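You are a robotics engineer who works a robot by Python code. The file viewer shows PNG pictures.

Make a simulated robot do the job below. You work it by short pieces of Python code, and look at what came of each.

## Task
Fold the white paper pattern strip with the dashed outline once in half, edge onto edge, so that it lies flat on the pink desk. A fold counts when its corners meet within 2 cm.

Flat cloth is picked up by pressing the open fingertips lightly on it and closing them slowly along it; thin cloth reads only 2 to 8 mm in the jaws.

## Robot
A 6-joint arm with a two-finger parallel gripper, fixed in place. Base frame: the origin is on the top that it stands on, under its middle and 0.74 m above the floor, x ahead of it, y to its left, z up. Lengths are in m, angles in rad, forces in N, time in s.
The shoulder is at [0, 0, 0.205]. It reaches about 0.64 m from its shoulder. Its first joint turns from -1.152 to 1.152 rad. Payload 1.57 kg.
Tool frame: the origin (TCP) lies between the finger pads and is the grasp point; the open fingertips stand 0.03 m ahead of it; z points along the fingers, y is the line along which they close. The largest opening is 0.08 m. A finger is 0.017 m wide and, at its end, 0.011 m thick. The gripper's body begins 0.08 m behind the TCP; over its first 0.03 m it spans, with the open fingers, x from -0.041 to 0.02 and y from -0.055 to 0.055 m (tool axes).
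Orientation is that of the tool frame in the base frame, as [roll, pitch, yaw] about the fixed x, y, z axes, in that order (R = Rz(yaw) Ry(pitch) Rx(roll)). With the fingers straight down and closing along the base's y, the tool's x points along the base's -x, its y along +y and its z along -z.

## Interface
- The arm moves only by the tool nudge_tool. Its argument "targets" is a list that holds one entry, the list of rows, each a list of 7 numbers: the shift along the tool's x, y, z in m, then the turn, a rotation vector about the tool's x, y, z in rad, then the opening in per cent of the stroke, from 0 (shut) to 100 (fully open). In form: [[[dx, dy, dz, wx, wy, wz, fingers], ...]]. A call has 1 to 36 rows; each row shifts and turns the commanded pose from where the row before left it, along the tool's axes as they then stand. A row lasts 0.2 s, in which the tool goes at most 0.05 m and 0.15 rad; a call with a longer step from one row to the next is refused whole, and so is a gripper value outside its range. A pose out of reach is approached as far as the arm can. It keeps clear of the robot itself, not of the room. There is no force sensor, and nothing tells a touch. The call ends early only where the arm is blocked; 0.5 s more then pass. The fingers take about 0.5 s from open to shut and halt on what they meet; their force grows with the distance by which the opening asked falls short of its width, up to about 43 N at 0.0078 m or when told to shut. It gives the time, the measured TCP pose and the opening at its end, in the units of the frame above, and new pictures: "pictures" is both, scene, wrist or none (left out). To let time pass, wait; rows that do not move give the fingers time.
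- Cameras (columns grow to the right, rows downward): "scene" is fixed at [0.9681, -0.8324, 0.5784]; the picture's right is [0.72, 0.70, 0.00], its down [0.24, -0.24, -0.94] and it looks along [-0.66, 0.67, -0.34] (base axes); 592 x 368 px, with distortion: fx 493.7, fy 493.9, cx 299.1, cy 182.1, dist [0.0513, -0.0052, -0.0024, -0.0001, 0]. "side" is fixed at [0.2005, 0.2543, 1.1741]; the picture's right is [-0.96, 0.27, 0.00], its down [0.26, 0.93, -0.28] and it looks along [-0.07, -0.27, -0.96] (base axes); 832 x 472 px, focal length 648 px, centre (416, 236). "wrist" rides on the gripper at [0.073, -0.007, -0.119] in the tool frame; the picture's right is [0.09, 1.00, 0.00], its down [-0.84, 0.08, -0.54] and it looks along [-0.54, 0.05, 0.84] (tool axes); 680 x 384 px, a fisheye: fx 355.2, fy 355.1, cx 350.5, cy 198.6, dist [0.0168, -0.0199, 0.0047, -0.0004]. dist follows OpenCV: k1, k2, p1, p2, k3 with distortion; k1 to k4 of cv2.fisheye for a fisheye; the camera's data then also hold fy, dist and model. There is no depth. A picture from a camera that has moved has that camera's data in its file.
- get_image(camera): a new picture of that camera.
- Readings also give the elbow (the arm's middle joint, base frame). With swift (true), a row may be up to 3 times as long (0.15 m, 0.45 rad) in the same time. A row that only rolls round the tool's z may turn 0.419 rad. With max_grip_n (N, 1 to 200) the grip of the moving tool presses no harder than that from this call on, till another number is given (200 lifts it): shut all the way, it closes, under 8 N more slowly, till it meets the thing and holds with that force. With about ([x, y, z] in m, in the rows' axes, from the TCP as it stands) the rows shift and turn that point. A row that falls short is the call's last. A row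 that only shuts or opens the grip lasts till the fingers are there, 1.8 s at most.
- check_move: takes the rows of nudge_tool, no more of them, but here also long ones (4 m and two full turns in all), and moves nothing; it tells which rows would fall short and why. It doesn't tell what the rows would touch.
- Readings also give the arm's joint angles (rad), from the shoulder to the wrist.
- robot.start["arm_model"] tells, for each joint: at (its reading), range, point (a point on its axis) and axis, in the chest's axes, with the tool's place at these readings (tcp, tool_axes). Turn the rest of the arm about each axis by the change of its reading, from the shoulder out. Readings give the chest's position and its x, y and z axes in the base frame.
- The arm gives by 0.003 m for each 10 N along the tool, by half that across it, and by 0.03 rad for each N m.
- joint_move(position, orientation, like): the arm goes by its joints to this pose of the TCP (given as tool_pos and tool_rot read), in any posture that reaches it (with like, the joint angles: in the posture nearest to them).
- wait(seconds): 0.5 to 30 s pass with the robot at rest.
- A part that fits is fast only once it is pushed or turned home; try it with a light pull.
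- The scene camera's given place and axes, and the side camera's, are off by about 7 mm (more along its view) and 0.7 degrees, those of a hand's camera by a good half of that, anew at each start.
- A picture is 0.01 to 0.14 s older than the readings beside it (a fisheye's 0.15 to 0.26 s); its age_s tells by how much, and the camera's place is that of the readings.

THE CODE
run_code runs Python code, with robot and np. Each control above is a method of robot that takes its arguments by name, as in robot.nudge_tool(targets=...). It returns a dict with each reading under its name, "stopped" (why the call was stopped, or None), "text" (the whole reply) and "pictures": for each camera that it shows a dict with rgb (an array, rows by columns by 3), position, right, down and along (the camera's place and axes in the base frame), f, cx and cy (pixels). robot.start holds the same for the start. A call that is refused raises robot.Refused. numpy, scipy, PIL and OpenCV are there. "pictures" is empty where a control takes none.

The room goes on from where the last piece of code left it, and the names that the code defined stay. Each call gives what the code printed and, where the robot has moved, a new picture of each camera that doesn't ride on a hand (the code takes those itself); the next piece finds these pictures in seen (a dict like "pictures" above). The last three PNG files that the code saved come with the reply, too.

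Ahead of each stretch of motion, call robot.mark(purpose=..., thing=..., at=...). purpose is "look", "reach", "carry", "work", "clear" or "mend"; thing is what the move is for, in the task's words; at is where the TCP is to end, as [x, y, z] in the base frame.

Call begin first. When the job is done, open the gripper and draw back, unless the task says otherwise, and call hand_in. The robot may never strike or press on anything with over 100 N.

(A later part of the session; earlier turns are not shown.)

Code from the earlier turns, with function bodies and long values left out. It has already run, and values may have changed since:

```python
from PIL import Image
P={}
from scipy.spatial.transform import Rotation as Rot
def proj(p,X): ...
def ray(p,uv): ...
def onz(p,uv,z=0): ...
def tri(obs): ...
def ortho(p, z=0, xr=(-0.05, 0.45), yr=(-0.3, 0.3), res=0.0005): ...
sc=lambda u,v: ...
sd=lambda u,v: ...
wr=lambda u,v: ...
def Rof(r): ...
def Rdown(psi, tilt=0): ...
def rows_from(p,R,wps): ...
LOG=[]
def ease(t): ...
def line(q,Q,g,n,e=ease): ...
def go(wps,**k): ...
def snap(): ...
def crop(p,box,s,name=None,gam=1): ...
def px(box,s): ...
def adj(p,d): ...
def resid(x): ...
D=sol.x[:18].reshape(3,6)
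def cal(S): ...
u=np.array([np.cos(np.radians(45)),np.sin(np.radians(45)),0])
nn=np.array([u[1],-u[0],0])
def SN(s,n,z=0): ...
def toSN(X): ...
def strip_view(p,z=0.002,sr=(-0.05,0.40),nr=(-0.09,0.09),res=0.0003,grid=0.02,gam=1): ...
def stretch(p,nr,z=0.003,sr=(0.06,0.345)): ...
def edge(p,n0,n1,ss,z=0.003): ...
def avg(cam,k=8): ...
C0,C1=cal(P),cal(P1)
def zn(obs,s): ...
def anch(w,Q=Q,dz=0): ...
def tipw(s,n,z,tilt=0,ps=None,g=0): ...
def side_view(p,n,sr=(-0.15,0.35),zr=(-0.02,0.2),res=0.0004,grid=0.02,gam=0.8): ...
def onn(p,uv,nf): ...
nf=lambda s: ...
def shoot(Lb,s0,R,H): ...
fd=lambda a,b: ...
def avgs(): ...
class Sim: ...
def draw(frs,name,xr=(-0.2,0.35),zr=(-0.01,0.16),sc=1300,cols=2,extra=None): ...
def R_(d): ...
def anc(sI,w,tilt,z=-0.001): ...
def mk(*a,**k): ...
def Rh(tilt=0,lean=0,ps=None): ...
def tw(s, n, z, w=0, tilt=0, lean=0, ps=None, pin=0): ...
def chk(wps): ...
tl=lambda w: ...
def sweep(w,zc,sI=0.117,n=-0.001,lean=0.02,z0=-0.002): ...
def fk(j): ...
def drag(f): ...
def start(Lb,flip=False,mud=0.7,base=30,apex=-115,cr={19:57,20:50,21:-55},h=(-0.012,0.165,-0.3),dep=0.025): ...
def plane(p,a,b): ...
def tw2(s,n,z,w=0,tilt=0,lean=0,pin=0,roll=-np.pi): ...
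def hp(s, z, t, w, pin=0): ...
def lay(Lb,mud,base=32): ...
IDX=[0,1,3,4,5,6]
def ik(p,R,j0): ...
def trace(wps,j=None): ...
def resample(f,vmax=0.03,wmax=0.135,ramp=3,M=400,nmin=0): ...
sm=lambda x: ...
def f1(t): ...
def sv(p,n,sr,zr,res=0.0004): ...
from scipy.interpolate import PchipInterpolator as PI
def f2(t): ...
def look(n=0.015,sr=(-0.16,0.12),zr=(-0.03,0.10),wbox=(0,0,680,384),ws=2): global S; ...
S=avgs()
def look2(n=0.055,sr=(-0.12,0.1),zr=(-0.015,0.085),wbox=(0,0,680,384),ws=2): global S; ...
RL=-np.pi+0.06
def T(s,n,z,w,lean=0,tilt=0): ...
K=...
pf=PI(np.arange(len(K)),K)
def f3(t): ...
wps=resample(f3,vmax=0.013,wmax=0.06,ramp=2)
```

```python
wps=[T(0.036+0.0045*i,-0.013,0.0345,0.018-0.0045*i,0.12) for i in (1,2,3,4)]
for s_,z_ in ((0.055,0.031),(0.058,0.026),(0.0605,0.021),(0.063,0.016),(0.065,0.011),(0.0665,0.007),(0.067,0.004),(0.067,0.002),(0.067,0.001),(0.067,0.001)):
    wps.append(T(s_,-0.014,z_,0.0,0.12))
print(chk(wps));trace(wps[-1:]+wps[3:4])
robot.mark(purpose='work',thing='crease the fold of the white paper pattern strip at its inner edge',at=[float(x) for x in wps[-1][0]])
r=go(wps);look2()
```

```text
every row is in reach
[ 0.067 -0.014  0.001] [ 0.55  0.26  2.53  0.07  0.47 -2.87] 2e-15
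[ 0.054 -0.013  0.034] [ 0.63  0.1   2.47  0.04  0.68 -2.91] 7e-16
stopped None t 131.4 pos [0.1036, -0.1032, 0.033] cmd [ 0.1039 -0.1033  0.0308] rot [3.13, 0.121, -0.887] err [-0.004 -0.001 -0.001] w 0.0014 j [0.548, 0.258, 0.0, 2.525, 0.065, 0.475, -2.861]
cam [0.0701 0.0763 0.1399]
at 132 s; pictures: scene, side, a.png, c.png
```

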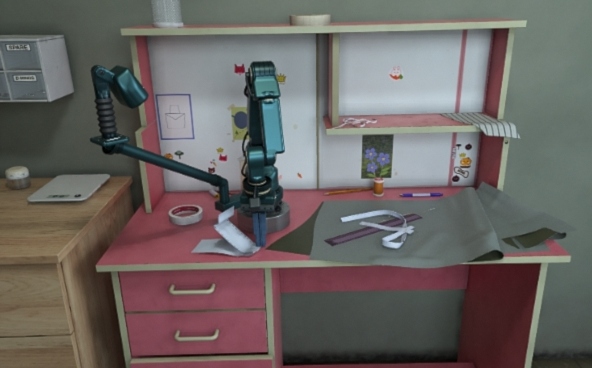

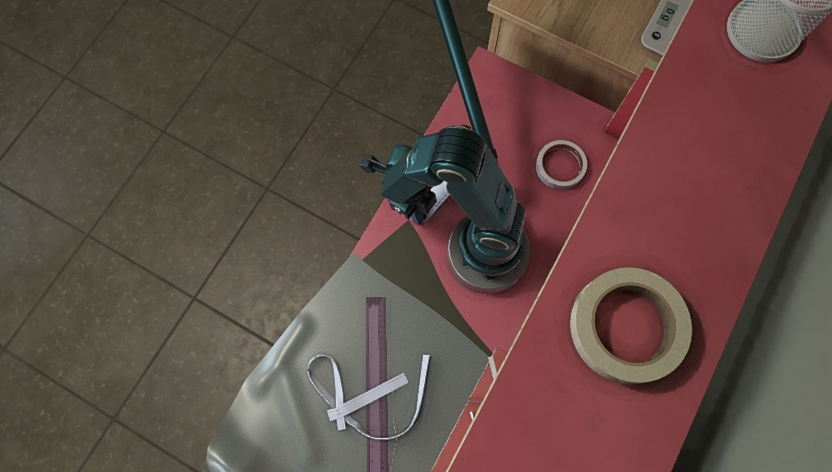

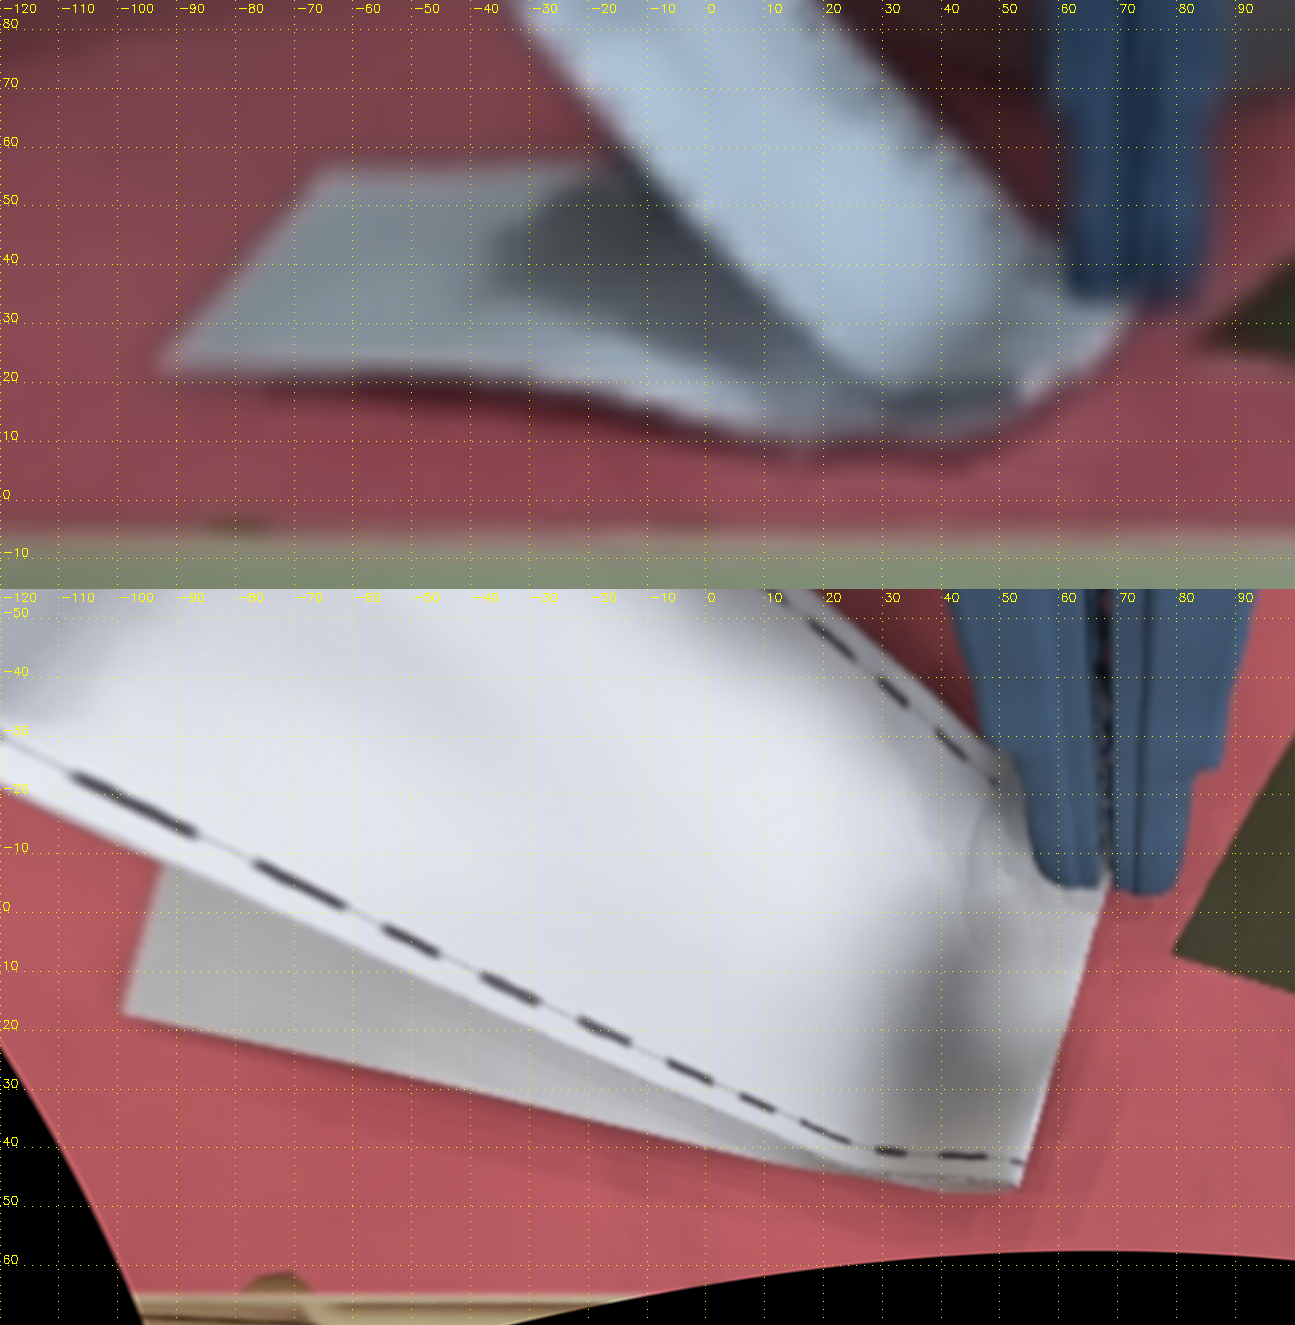

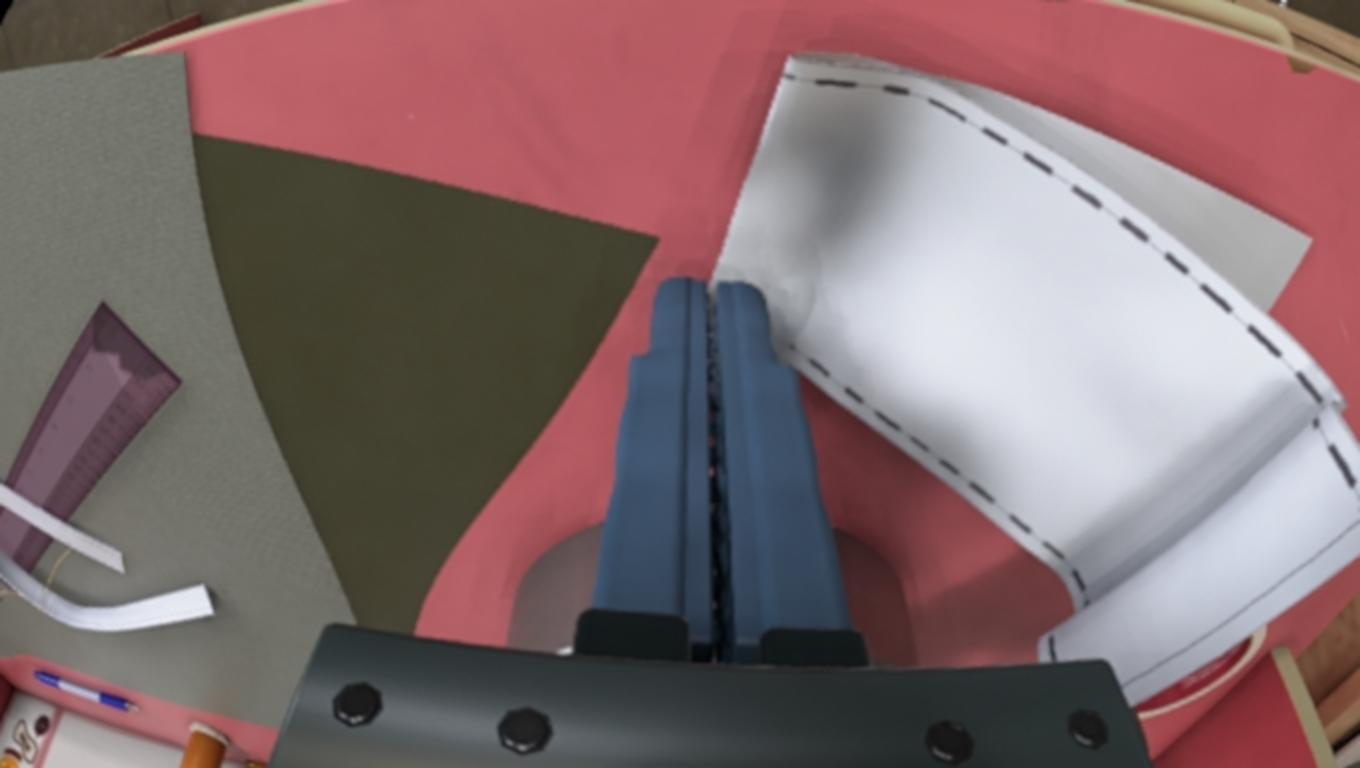

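```python
def T2(s,n,z,w,hd,lean=0,tilt=0,pin=0):
    p,Q,g=tw(s,n,z,w,tilt,lean,np.radians(hd),pin);return (p,Q@Rot.from_rotvec([0,0,-np.pi]).as_matrix(),g)
K=np.array([(0.067,-0.014,0.001,39.2,0.12),(0.066,-0.014,0.010,39.2,0.12),(0.064,-0.014,0.022,39.2,0.12),(0.061,-0.013,0.036,38,0.11),(0.045,-0.007,0.043,34,0.08),(0.021,0.0,0.042,31,0.05)])
pf=PI(np.arange(len(K)),K)
ts=[0.4,1,1.55,2.1,2.6,3.1,3.6,4.0,4.35,4.65,4.88,5]
ws=[0,0,0,0,0,0,0.006,0.013,0.020,0.027,0.034,0.040]
wps=[T2(*pf(t)[:3],w,pf(t)[3],pf(t)[4]) for t,w in zip(ts,ws)]
print(chk(wps));trace(wps[-1:])
robot.mark(purpose='reach',thing='the upward bend beside the fold of the white paper pattern strip',at=[float(x) for x in wps[-1][0]])
if 'every row' in chk(wps):
    r=go(wps);look2(n=0.035,sr=(-0.12,0.1))
```

```text
every row is in reach
[ 0.021 -0.     0.042] [ 0.83  0.07  2.45  0.02  0.67 -2.96] 3e-12
stopped None t 134.8 pos [0.08, -0.1439, 0.0725] cmd [ 0.0797 -0.1444  0.072 ] rot [3.14, 0.056, -1.027] err [-0.002 -0.006 -0.003] w 0.04 j [0.831, 0.077, 0.0, 2.44, 0.014, 0.681, -2.957]
cam [0.0137 0.0812 0.1844]
at 135 s; pictures: scene, side, a.png, c.png
```

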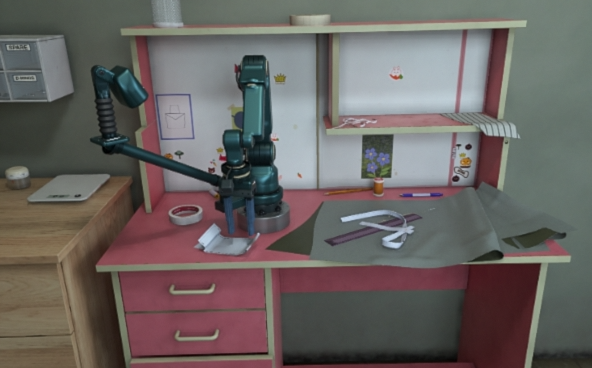

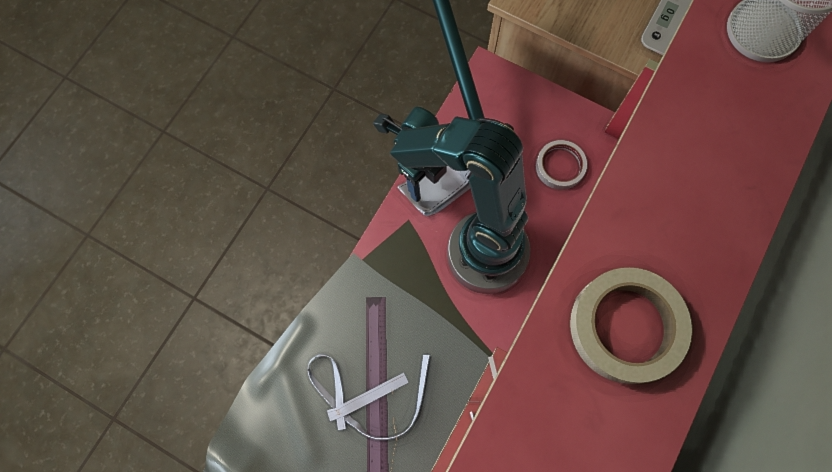

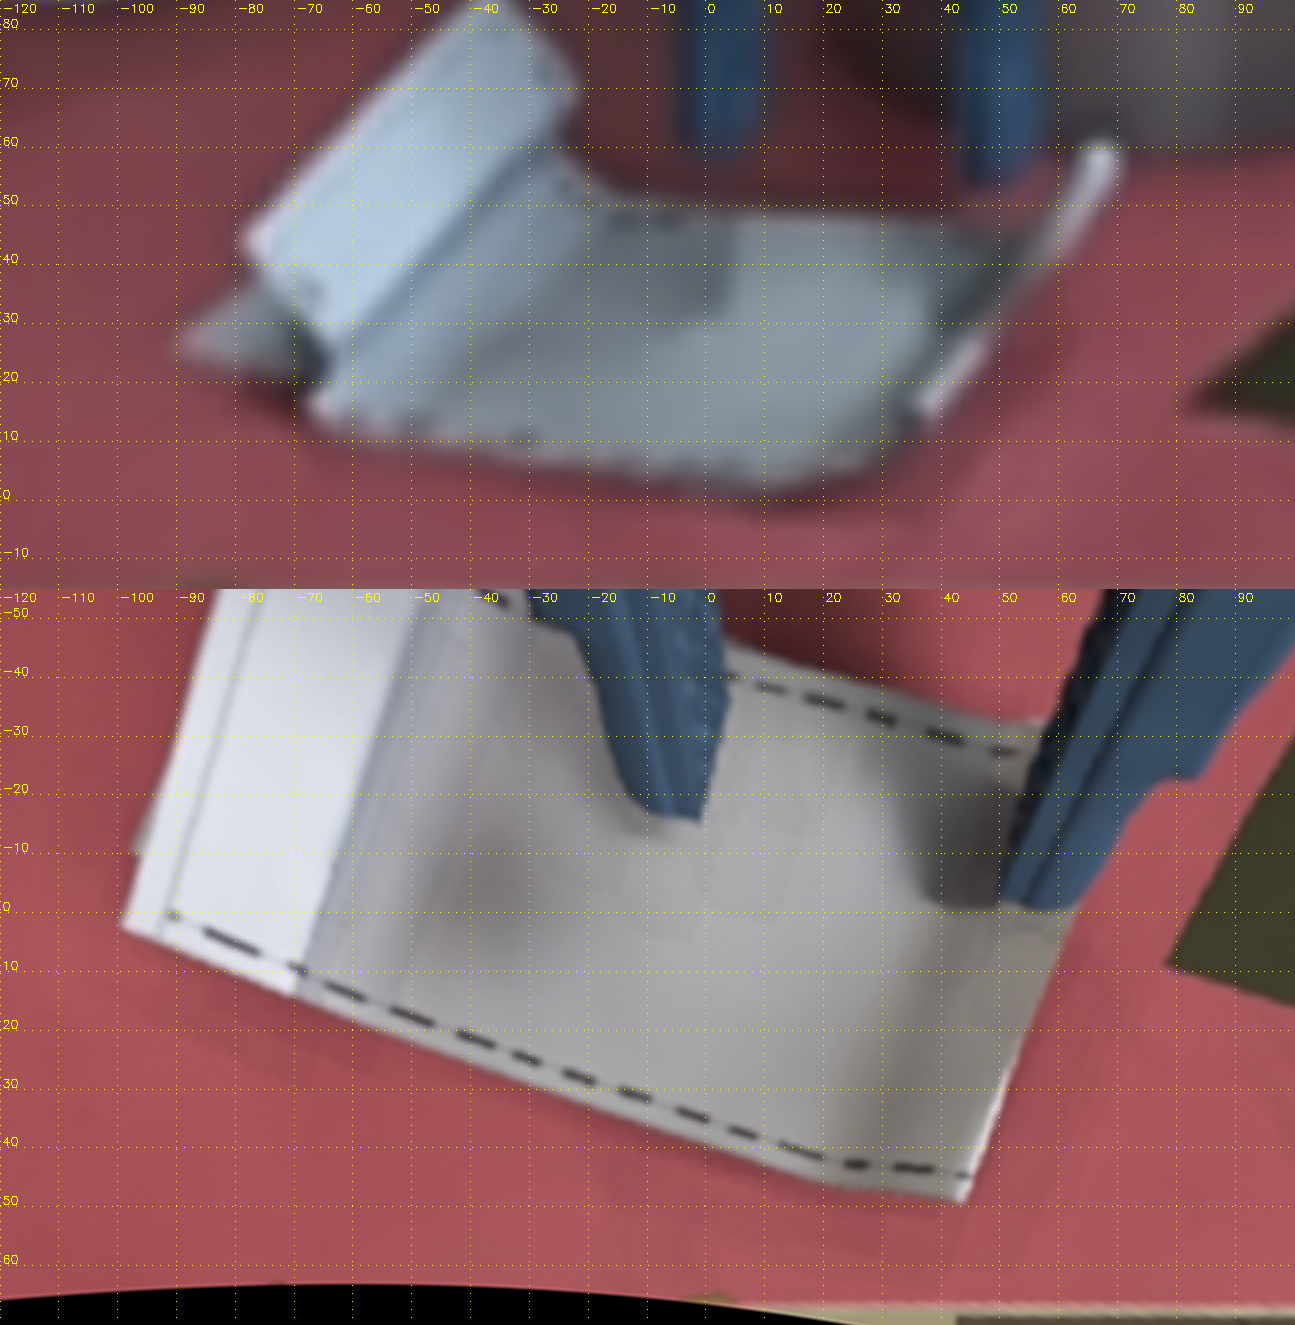

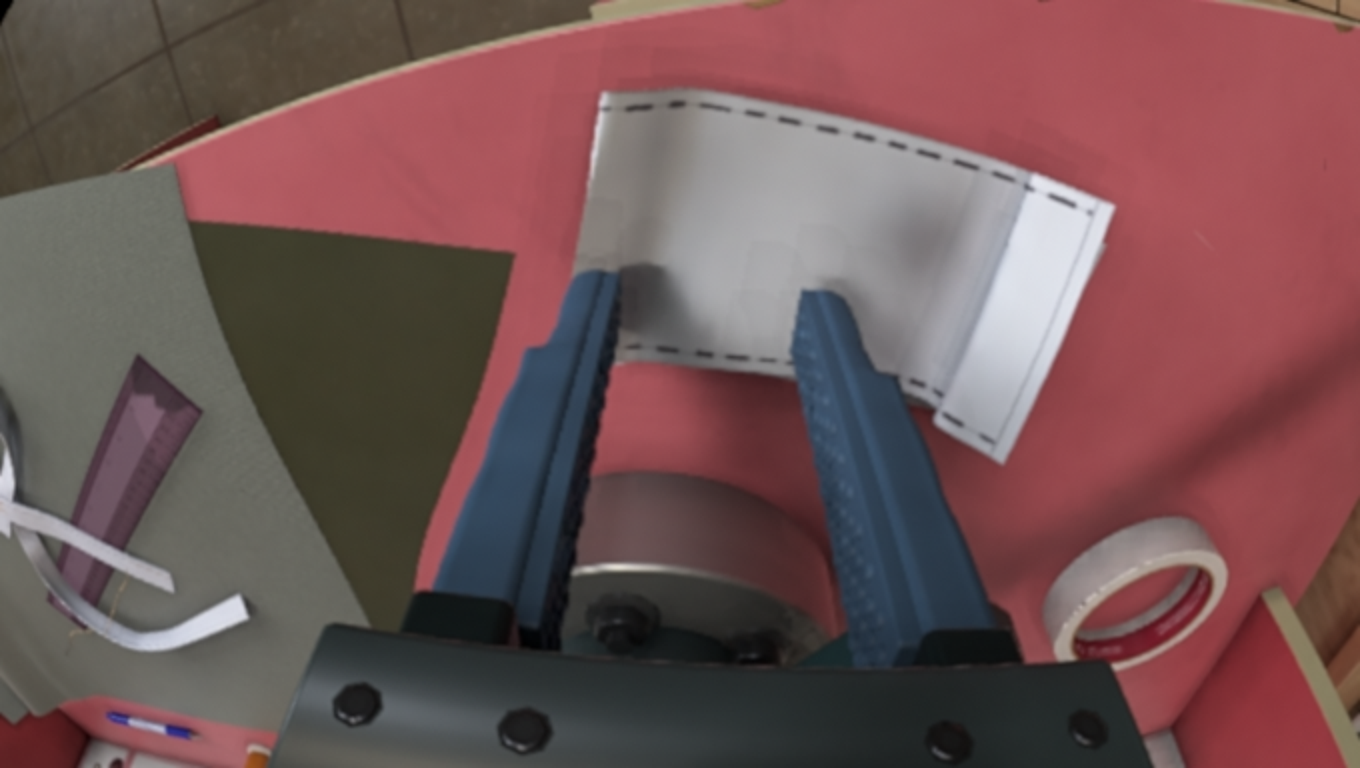

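```python
S['side']=adj(avg('side',10),D[1]);S['wrist']=adj(avg('wrist',8),D[2]);S1=dict(S)
crop(S['side'],(390,155,480,225),14,'a.png',0.8)
crop(S['scene'],(190,218,270,260),18,'b.png',1.1)
crop(S['wrist'],(275,35,570,240),5,'c.png',1.2)
```

```text
at 135 s; pictures: a.png, b.png, c.png
```

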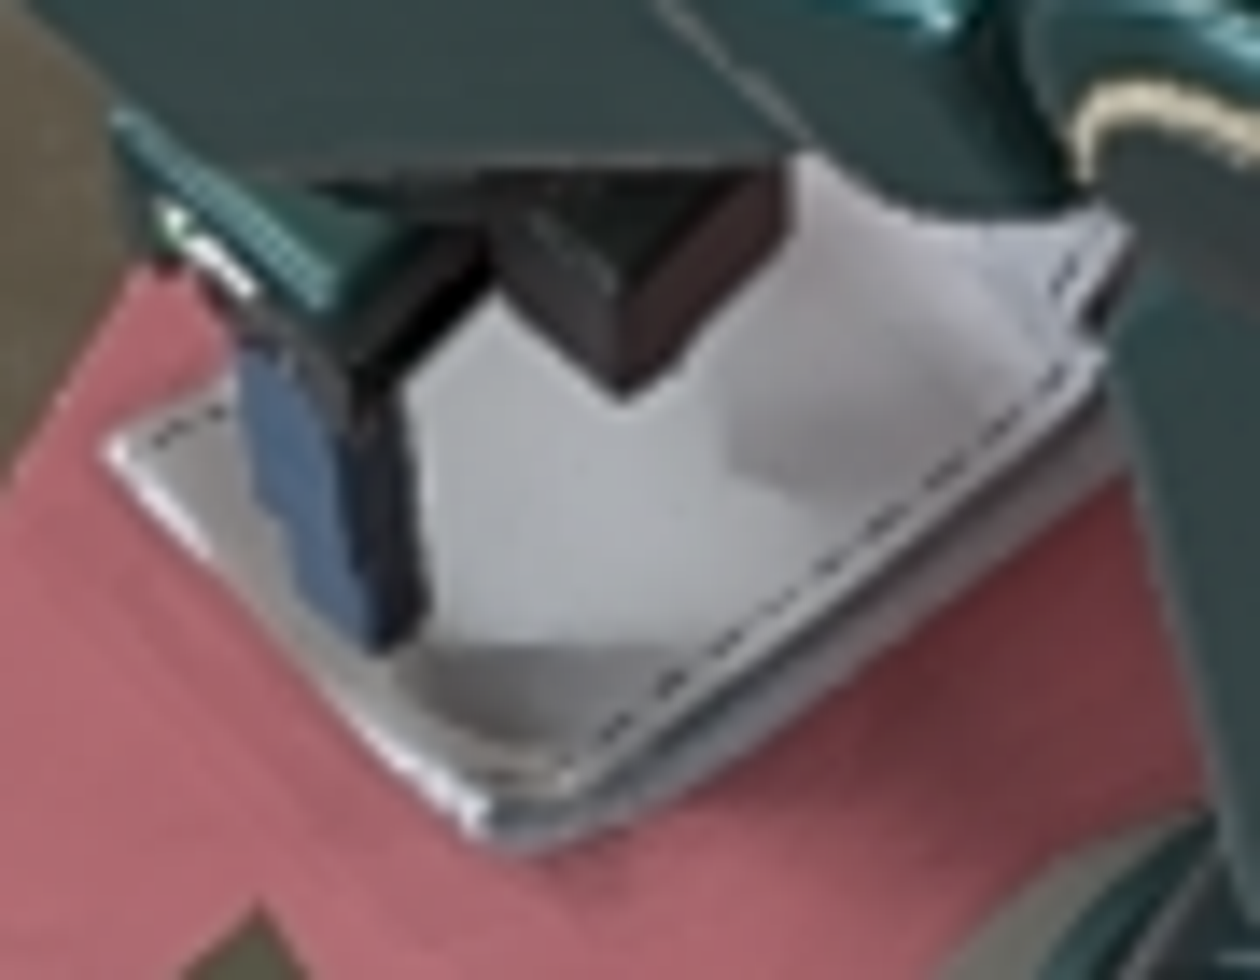

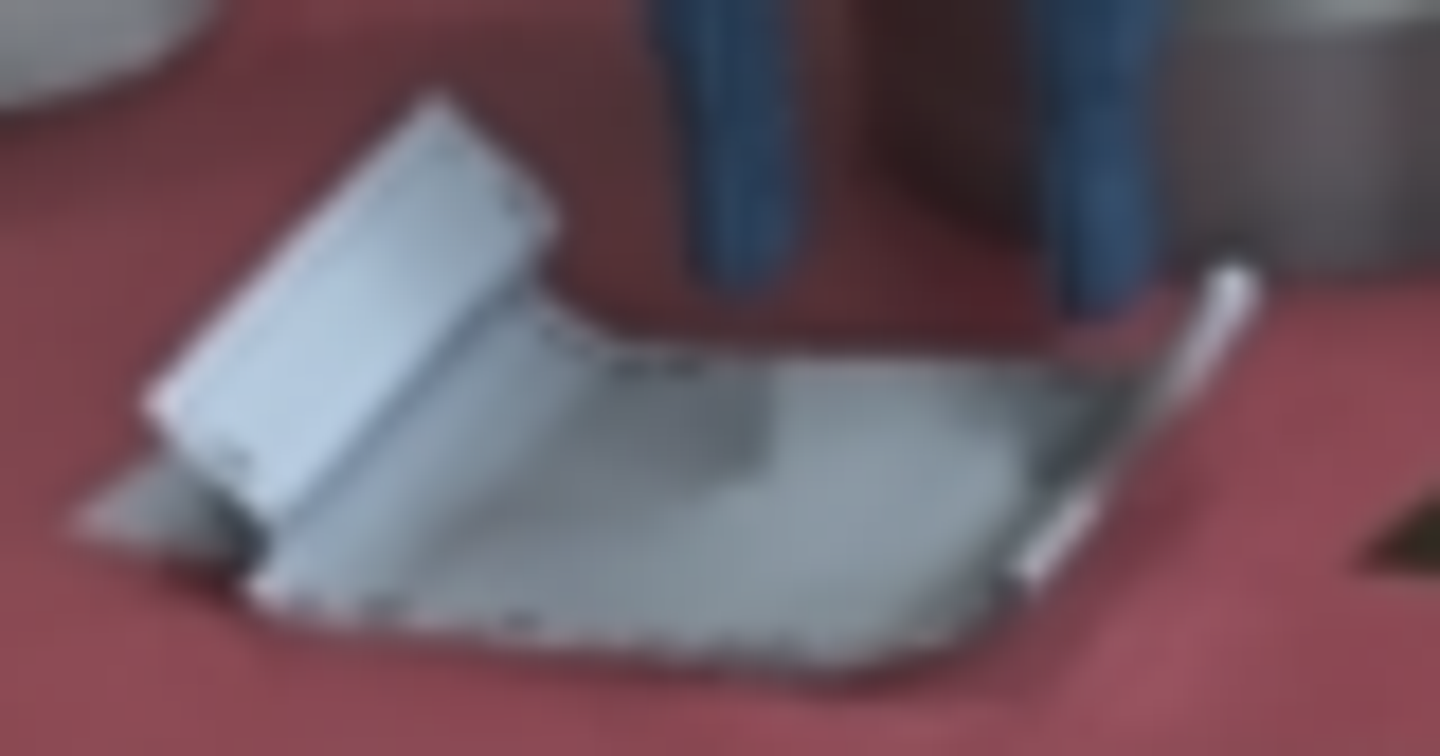

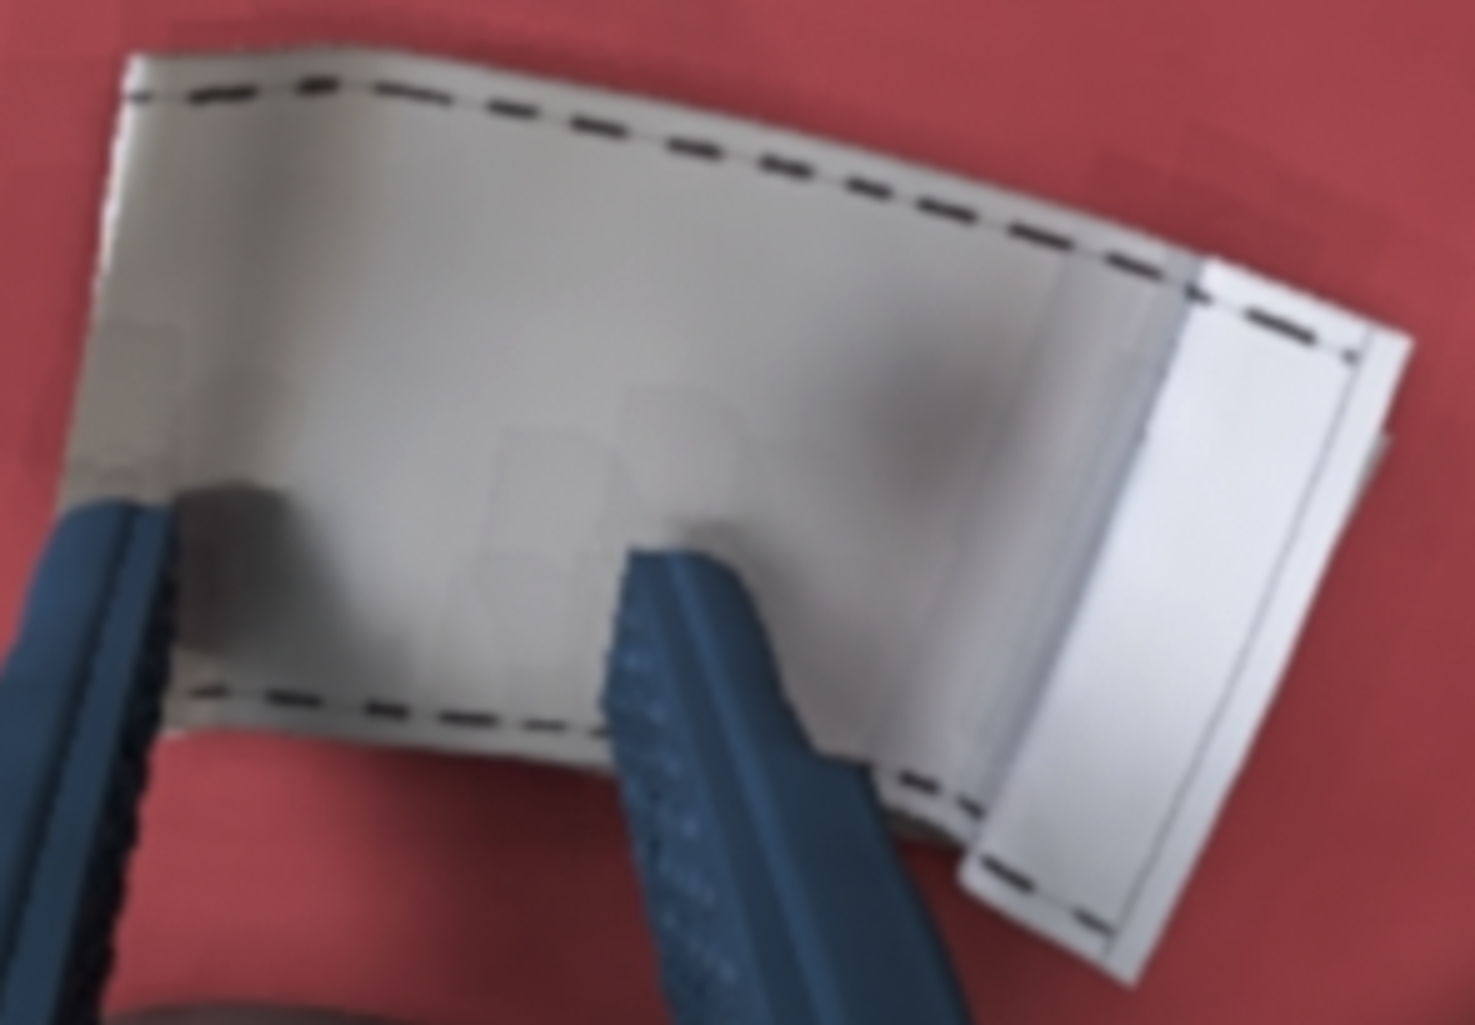

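```python
Sd=px((390,155,480,225),14);Sc=px((190,218,270,260),18);W=px((275,35,570,240),5)
F={'fold out':[(S['wrist'],W(130,55)),(S['scene'],Sc(1025,585)),(S['side'],Sd(105,450))],
'fold in':[(S['scene'],Sc(1237,272)),(S['side'],Sd(482,830))],
'B out':[(S['wrist'],W(1414,340)),(S['scene'],Sc(142,408))],
'B in':[(S['wrist'],W(1135,990)),(S['scene'],Sc(438,88))],
'h21 out':[(S['wrist'],W(1205,256)),(S['scene'],Sc(272,535))],
'h21 in':[(S['wrist'],W(960,878)),(S['scene'],Sc(560,218)),(S['side'],Sd(1130,228))],
'A out':[(S['wrist'],W(1390,436)),(S['scene'],Sc(68,527))],
}
G={}
for k,o in F.items():
    X,e=tri(o);G[k]=toSN(X);print(k,(toSN(X)*1000).round(1),np.round(np.array(e)*1000,1))
def edge(p,uvs,P0,P1):
    # intersect rays with the vertical plane through P0,P1 (strip coords)
    d=(P1-P0)[:2];d/=np.linalg.norm(d);nr=np.array([-d[1],d[0],0]);c=toSN(p['position']);out=[]
    for uv in uvs:
        r_=ray(p,uv);r_=np.array([r_@u,r_@nn,r_[2]]);X=c+r_*((P0-c)@nr)/(r_@nr);out.append([(X-P0)[:2]@d,X[2]])
    return (np.array(out)*1000).round(1)
print('outer',edge(S['scene'],[Sc(*q) for q in[(1025,585),(960,640),(900,662),(840,675),(700,662),(500,645),(380,632),(300,622),(245,592),(272,535),(142,408)]],G['fold out'],G['B out']).tolist())
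print('inner',edge(S['scene'],[Sc(*q) for q in[(1237,272),(1140,368),(1000,360),(800,352),(620,342),(535,285),(560,218),(438,88)]],G['fold in'],G['B in']).tolist())
print('outer wrist',edge(S['wrist'],[W(*q) for q in[(130,55),(240,50),(350,45),(600,85),(900,160),(1080,215),(1205,256),(1414,340)]],G['fold out'],G['B out']).tolist())
print('inner side',edge(S['side'],[Sd(*q) for q in[(482,830),(570,790),(700,695),(900,530),(1050,410),(1100,355),(1075,325),(1130,228)]],G['fold in'],G['B in']).tolist())
```

```text
fold out [39.9 52.2 22.8] [0.9 0.9 0.7]
fold in [ 63.7 -20.4  32.9] [1.1 1.1]
B out [-82.6  14.7  32.7] [1.4 1.4]
B in [-51.1 -51.4  49.5] [1.5 1.5]
h21 out [-65.9  18.5  15.2] [1.2 1.2]
h21 in [-41.5 -53.1  29. ] [ 7.   4.6 11.2]
A out [-100.5  -11.8    1.3] [1.5 1.5]
outer [[1.0, 22.8], [10.8, 13.3], [19.8, 8.9], [28.6, 5.7], [49.1, 5.0], [78.6, 3.7], [96.5, 3.4], [108.5, 3.4], [116.4, 6.9], [111.5, 16.3], [129.3, 33.3]]
inner [[1.1, 33.1], [16.3, 16.6], [37.4, 15.6], [67.7, 13.7], [95.3, 12.5], [107.8, 20.2], [103.1, 31.3], [120.3, 50.0]]
outer wrist [[-1.0, 21.0], [8.6, 13.1], [19.1, 3.5], [44.7, 4.0], [74.9, 11.9], [92.9, 18.0], [105.9, 22.0], [126.3, 32.8]]
inner side [[-0.8, 31.6], [16.3, 11.5], [41.9, -2.7], [82.3, -16.3], [113.6, -28.6], [123.5, -25.4], [115.7, 0.6], [124.5, 20.9]]
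at 135 s; pictures: none, as the robot has not moved
```

```python
for ln in (0.05,0.15,0.25,0.35,0.45,0.55):
    w_=[T2(0.0,0.0,0.05,0.04,26,ln),T2(-0.036,-0.011,0.04,0.04,26,ln),T2(-0.036,-0.011,0.002,0.05,26,ln)]
    j=np.array(LOG[-1]['joint angles'])
    for p,R,g in w_: j,e=ik(p,R,j)
    print(ln,j[IDX].round(2),chk(w_))
w_=[T2(0.0245,-0.008,0.0015,0.04,24,0.08)];trace(w_);print(chk(w_))
crop(P['side'] if 'side' in P else C0['side'],(230,130,520,420),4,'a.png')
```

```text
0.05 [ 1.16  0.3   2.45 -0.01  0.45 -3.18] would fall short: row 2 (row 2: joint 6 at its end (1 is at the shoulder); short by 0.031 m and 0.0 rad; no clear posture reaches the last pose from here; it does with the tool turned by [0.087, 0.244, 0.017] rad about the base axes)
0.15 [ 1.16  0.38  2.32 -0.01  0.59 -3.17] would fall short: row 2 (row 2: joint 6 at its end (1 is at the shoulder); short by 0.038 m and 0.0 rad; no clear posture reaches the last pose from here; it does with the tool turned by [-0.122, 0.227, 0.035] rad about the base axes)
0.25 [ 1.15  0.46  2.19 -0.01  0.74 -3.17] would fall short: row 2, 3 (row 2: joint 6 at its end (1 is at the shoulder); short by 0.041 m and 0.017 rad; no clear posture reaches the last pose from here; it does with the tool turned by [-0.244, 0.087, 0.052] rad about the base axes)
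0.35 [ 1.15  0.55  2.06 -0.02  0.88 -3.16] would fall short: row 1, 2, 3 (row 1: joint 6 at its end (1 is at the shoulder); short by 0.01 m and 0.105 rad; no clear posture reaches the last pose from here; it does with the tool turned by [-0.244, 0.07, 0.07] rad about the base axes)
0.45 [ 1.15  0.65  1.93 -0.02  1.01 -3.16] would fall short: row 1, 2, 3 (row 1: joint 6 at its end (1 is at the shoulder); short by 0.016 m and 0.209 rad; no clear posture reaches the last pose from here; it does with the tool turned by [-0.244, 0.07, 0.087] rad about the base axes)
0.55 [ 1.15  0.75  1.8  -0.02  1.15 -3.16] would fall short: row 1, 2, 3 (row 1: joint 6 at its end (1 is at the shoulder); short by 0.02 m and 0.332 rad; no clear posture reaches the last pose from here; it does with the tool turned by [-0.227, 0.052, 0.105] rad about the base axes)
[ 0.025 -0.008  0.002] [ 0.84  0.26  2.52  0.06  0.44 -2.88] 1e-14
every row is in reach
at 135 s; pictures: scene, side, a.png
```

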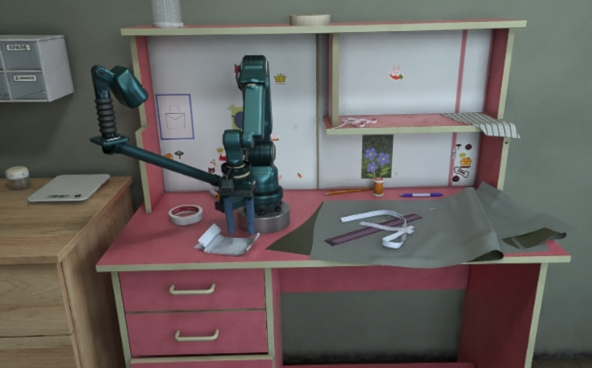

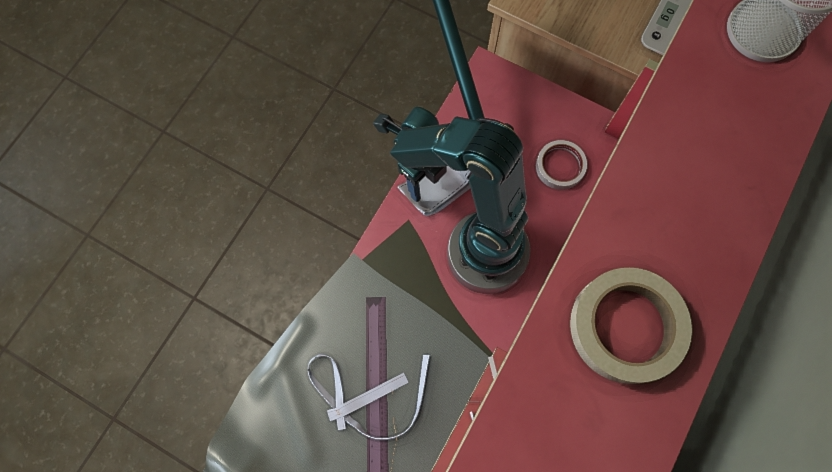

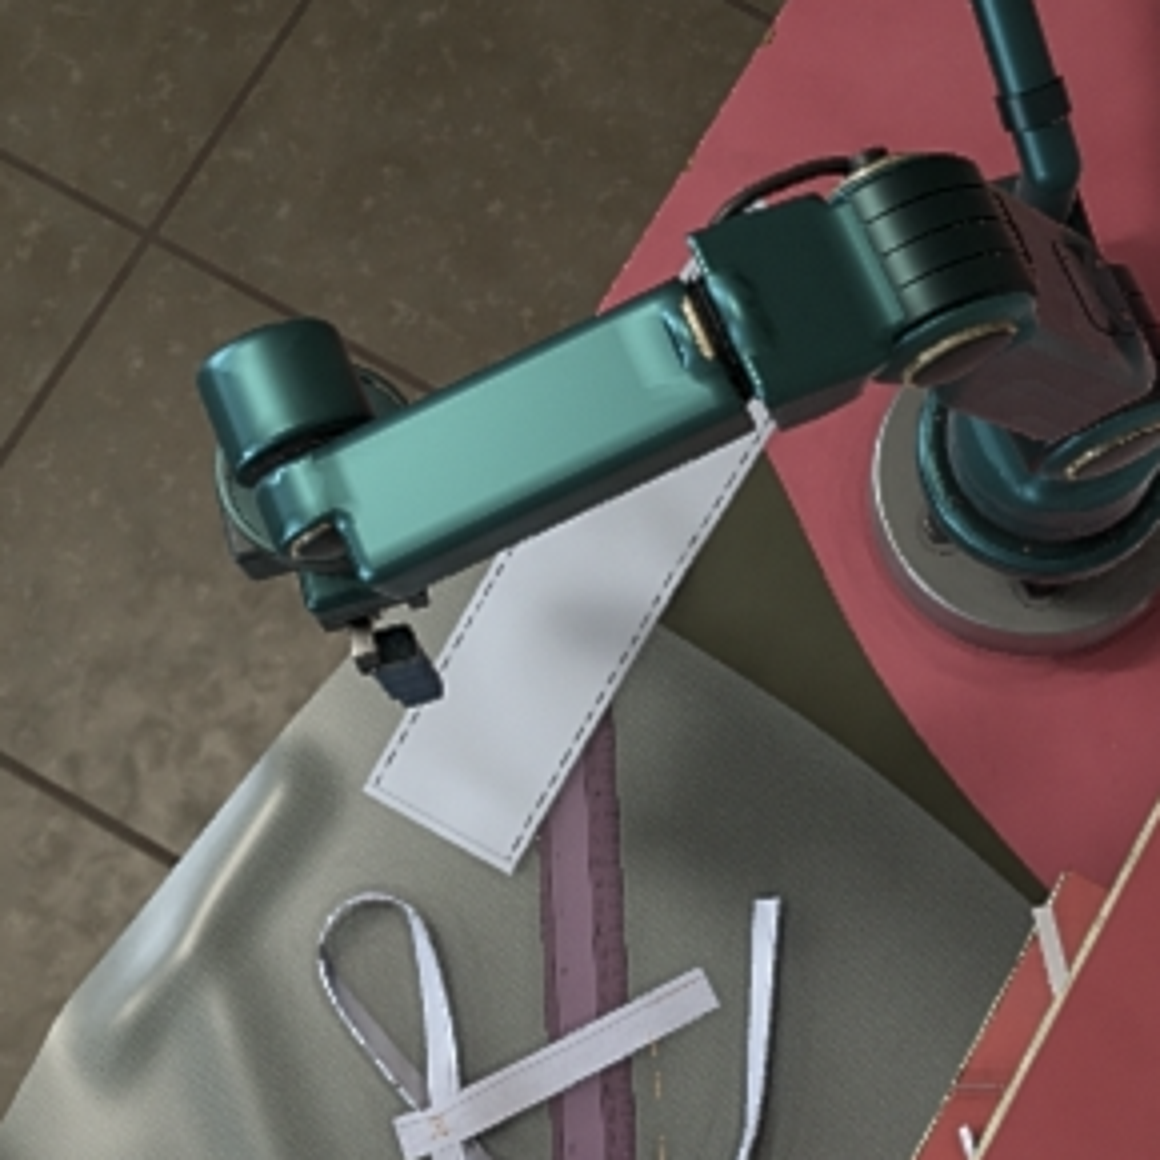

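```python
for s_ in (-0.022,-0.014,-0.006,0.002):
  for n_,hd in ((-0.011,26),(0.0,26),(-0.011,20)):
    ln=0.10
    w_=[T2(0.02,0.0,0.05,0.04,hd,ln),T2(s_,n_,0.045,0.04,hd,ln),T2(s_,n_,0.002,0.05,hd,ln)]
    j=np.array(LOG[-1]['joint angles'])
    for p,R,g in w_: j,e=ik(p,R,j)
    print(s_,n_,hd,j[IDX].round(2),chk(w_)[:130])
```

```text
-0.022 -0.011 26 [ 1.09  0.32  2.42  0.    0.5  -3.12] would fall short: row 2 (row 2: joint 6 at its end (1 is at the shoulder); short by 0.019 m and 0.0 rad; no clear posture reaches 
-0.022 0.0 26 [ 1.08  0.34  2.37  0.01  0.53 -3.11] would fall short: row 2 (row 2: joint 6 at its end (1 is at the shoulder); short by 0.017 m and 0.0 rad; no clear posture reaches 
-0.022 -0.011 20 [ 1.11  0.32  2.41  0.02  0.51 -3.05] every row is in reach
-0.014 -0.011 26 [ 1.05  0.31  2.44  0.01  0.5  -3.09] would fall short: row 2 (row 2: joint 6 at its end (1 is at the shoulder); short by 0.012 m and 0.0 rad; no clear posture reaches 
-0.014 0.0 26 [ 1.04  0.33  2.39  0.02  0.52 -3.08] would fall short: row 2 (row 2: joint 6 at its end (1 is at the shoulder); short by 0.01 m and 0.0 rad; no clear posture reaches t
-0.014 -0.011 20 [ 1.07  0.31  2.43  0.03  0.5  -3.02] every row is in reach
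-0.006 -0.011 26 [ 1.01  0.3   2.46  0.02  0.49 -3.06] every row is in reach
-0.006 0.0 26 [ 1.    0.32  2.4   0.02  0.51 -3.04] every row is in reach
-0.006 -0.011 20 [ 1.02  0.3   2.45  0.04  0.49 -2.98] every row is in reach
0.002 -0.011 26 [ 0.97  0.29  2.47  0.03  0.48 -3.02] every row is in reach
0.002 0.0 26 [ 0.96  0.32  2.42  0.03  0.51 -3.01] every row is in reach
0.002 -0.011 20 [ 0.98  0.29  2.47  0.05  0.48 -2.95] every row is in reach
at 135 s; pictures: scene, side
```

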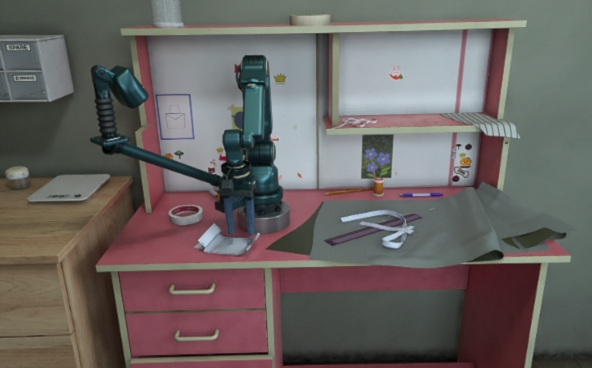

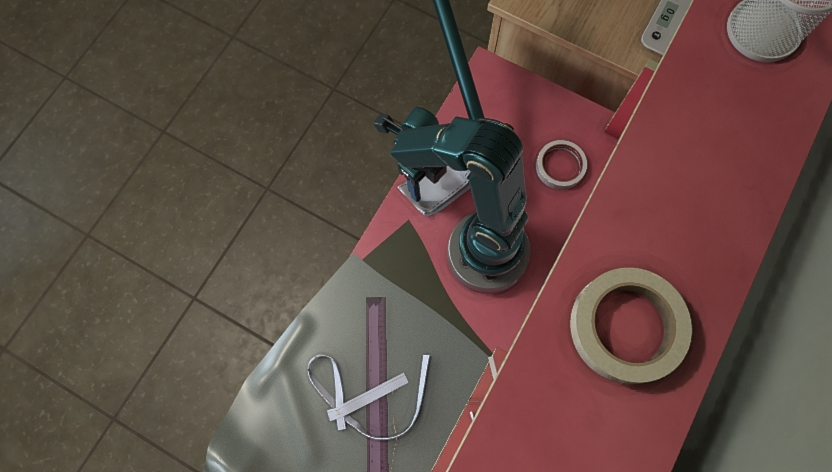

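```python
K=np.array([(0.021,0.0,0.042,31,0.05),(0.0215,-0.008,0.030,26,0.07),(0.023,-0.009,0.021,24,0.07),(0.028,-0.008,0.015,24,0.07),(0.040,-0.006,0.011,24,0.07),(0.0505,-0.0045,0.008,24,0.07)])
pf=PI(np.arange(len(K)),K)
wps=resample(lambda t:(lambda k:T2(*k[:3],0.040,k[3],k[4]))(pf(5*t)),vmax=0.006,wmax=0.05,ramp=1);print(len(wps),chk(wps));trace(wps[-1:])
robot.mark(purpose='work',thing='flatten the lip at the fold of the white paper pattern strip',at=[float(x) for x in wps[-1][0]])
def look3(n=0.035,sr=(-0.11,0.12)):
    global S
    S=avgs();S['scene']=adj(avg('scene',12),D[0])
    b=strip_view(S['wrist'],0.003,sr=sr,nr=(-0.09,0.07),res=0.00017,grid=0.01);Image.fromarray(b).save('c.png')
    crop(S['scene'],(190,215,280,262),16,'a.png',1.1);crop(S['side'],(380,140,490,235),11,'b.png',0.8)
    print('cam',toSN(S['wrist']['position']).round(4))
if 'every row' in chk(wps):
    r=go(wps);look3()
```

```text
11 every row is in reach
[ 0.051 -0.004  0.008] [ 0.67  0.21  2.53  0.07  0.46 -2.73] 6e-14
stopped None t 137.4 pos [0.0969, -0.1213, 0.0363] cmd [ 0.0974 -0.121   0.0379] rot [3.136, 0.072, -1.151] err [-0.006 -0.002 -0.001] w 0.04 j [0.677, 0.222, 0.0, 2.527, 0.066, 0.463, -2.728]
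cam [0.0314 0.0764 0.1479]
at 137 s; pictures: scene, side, c.png, a.png, b.png
```

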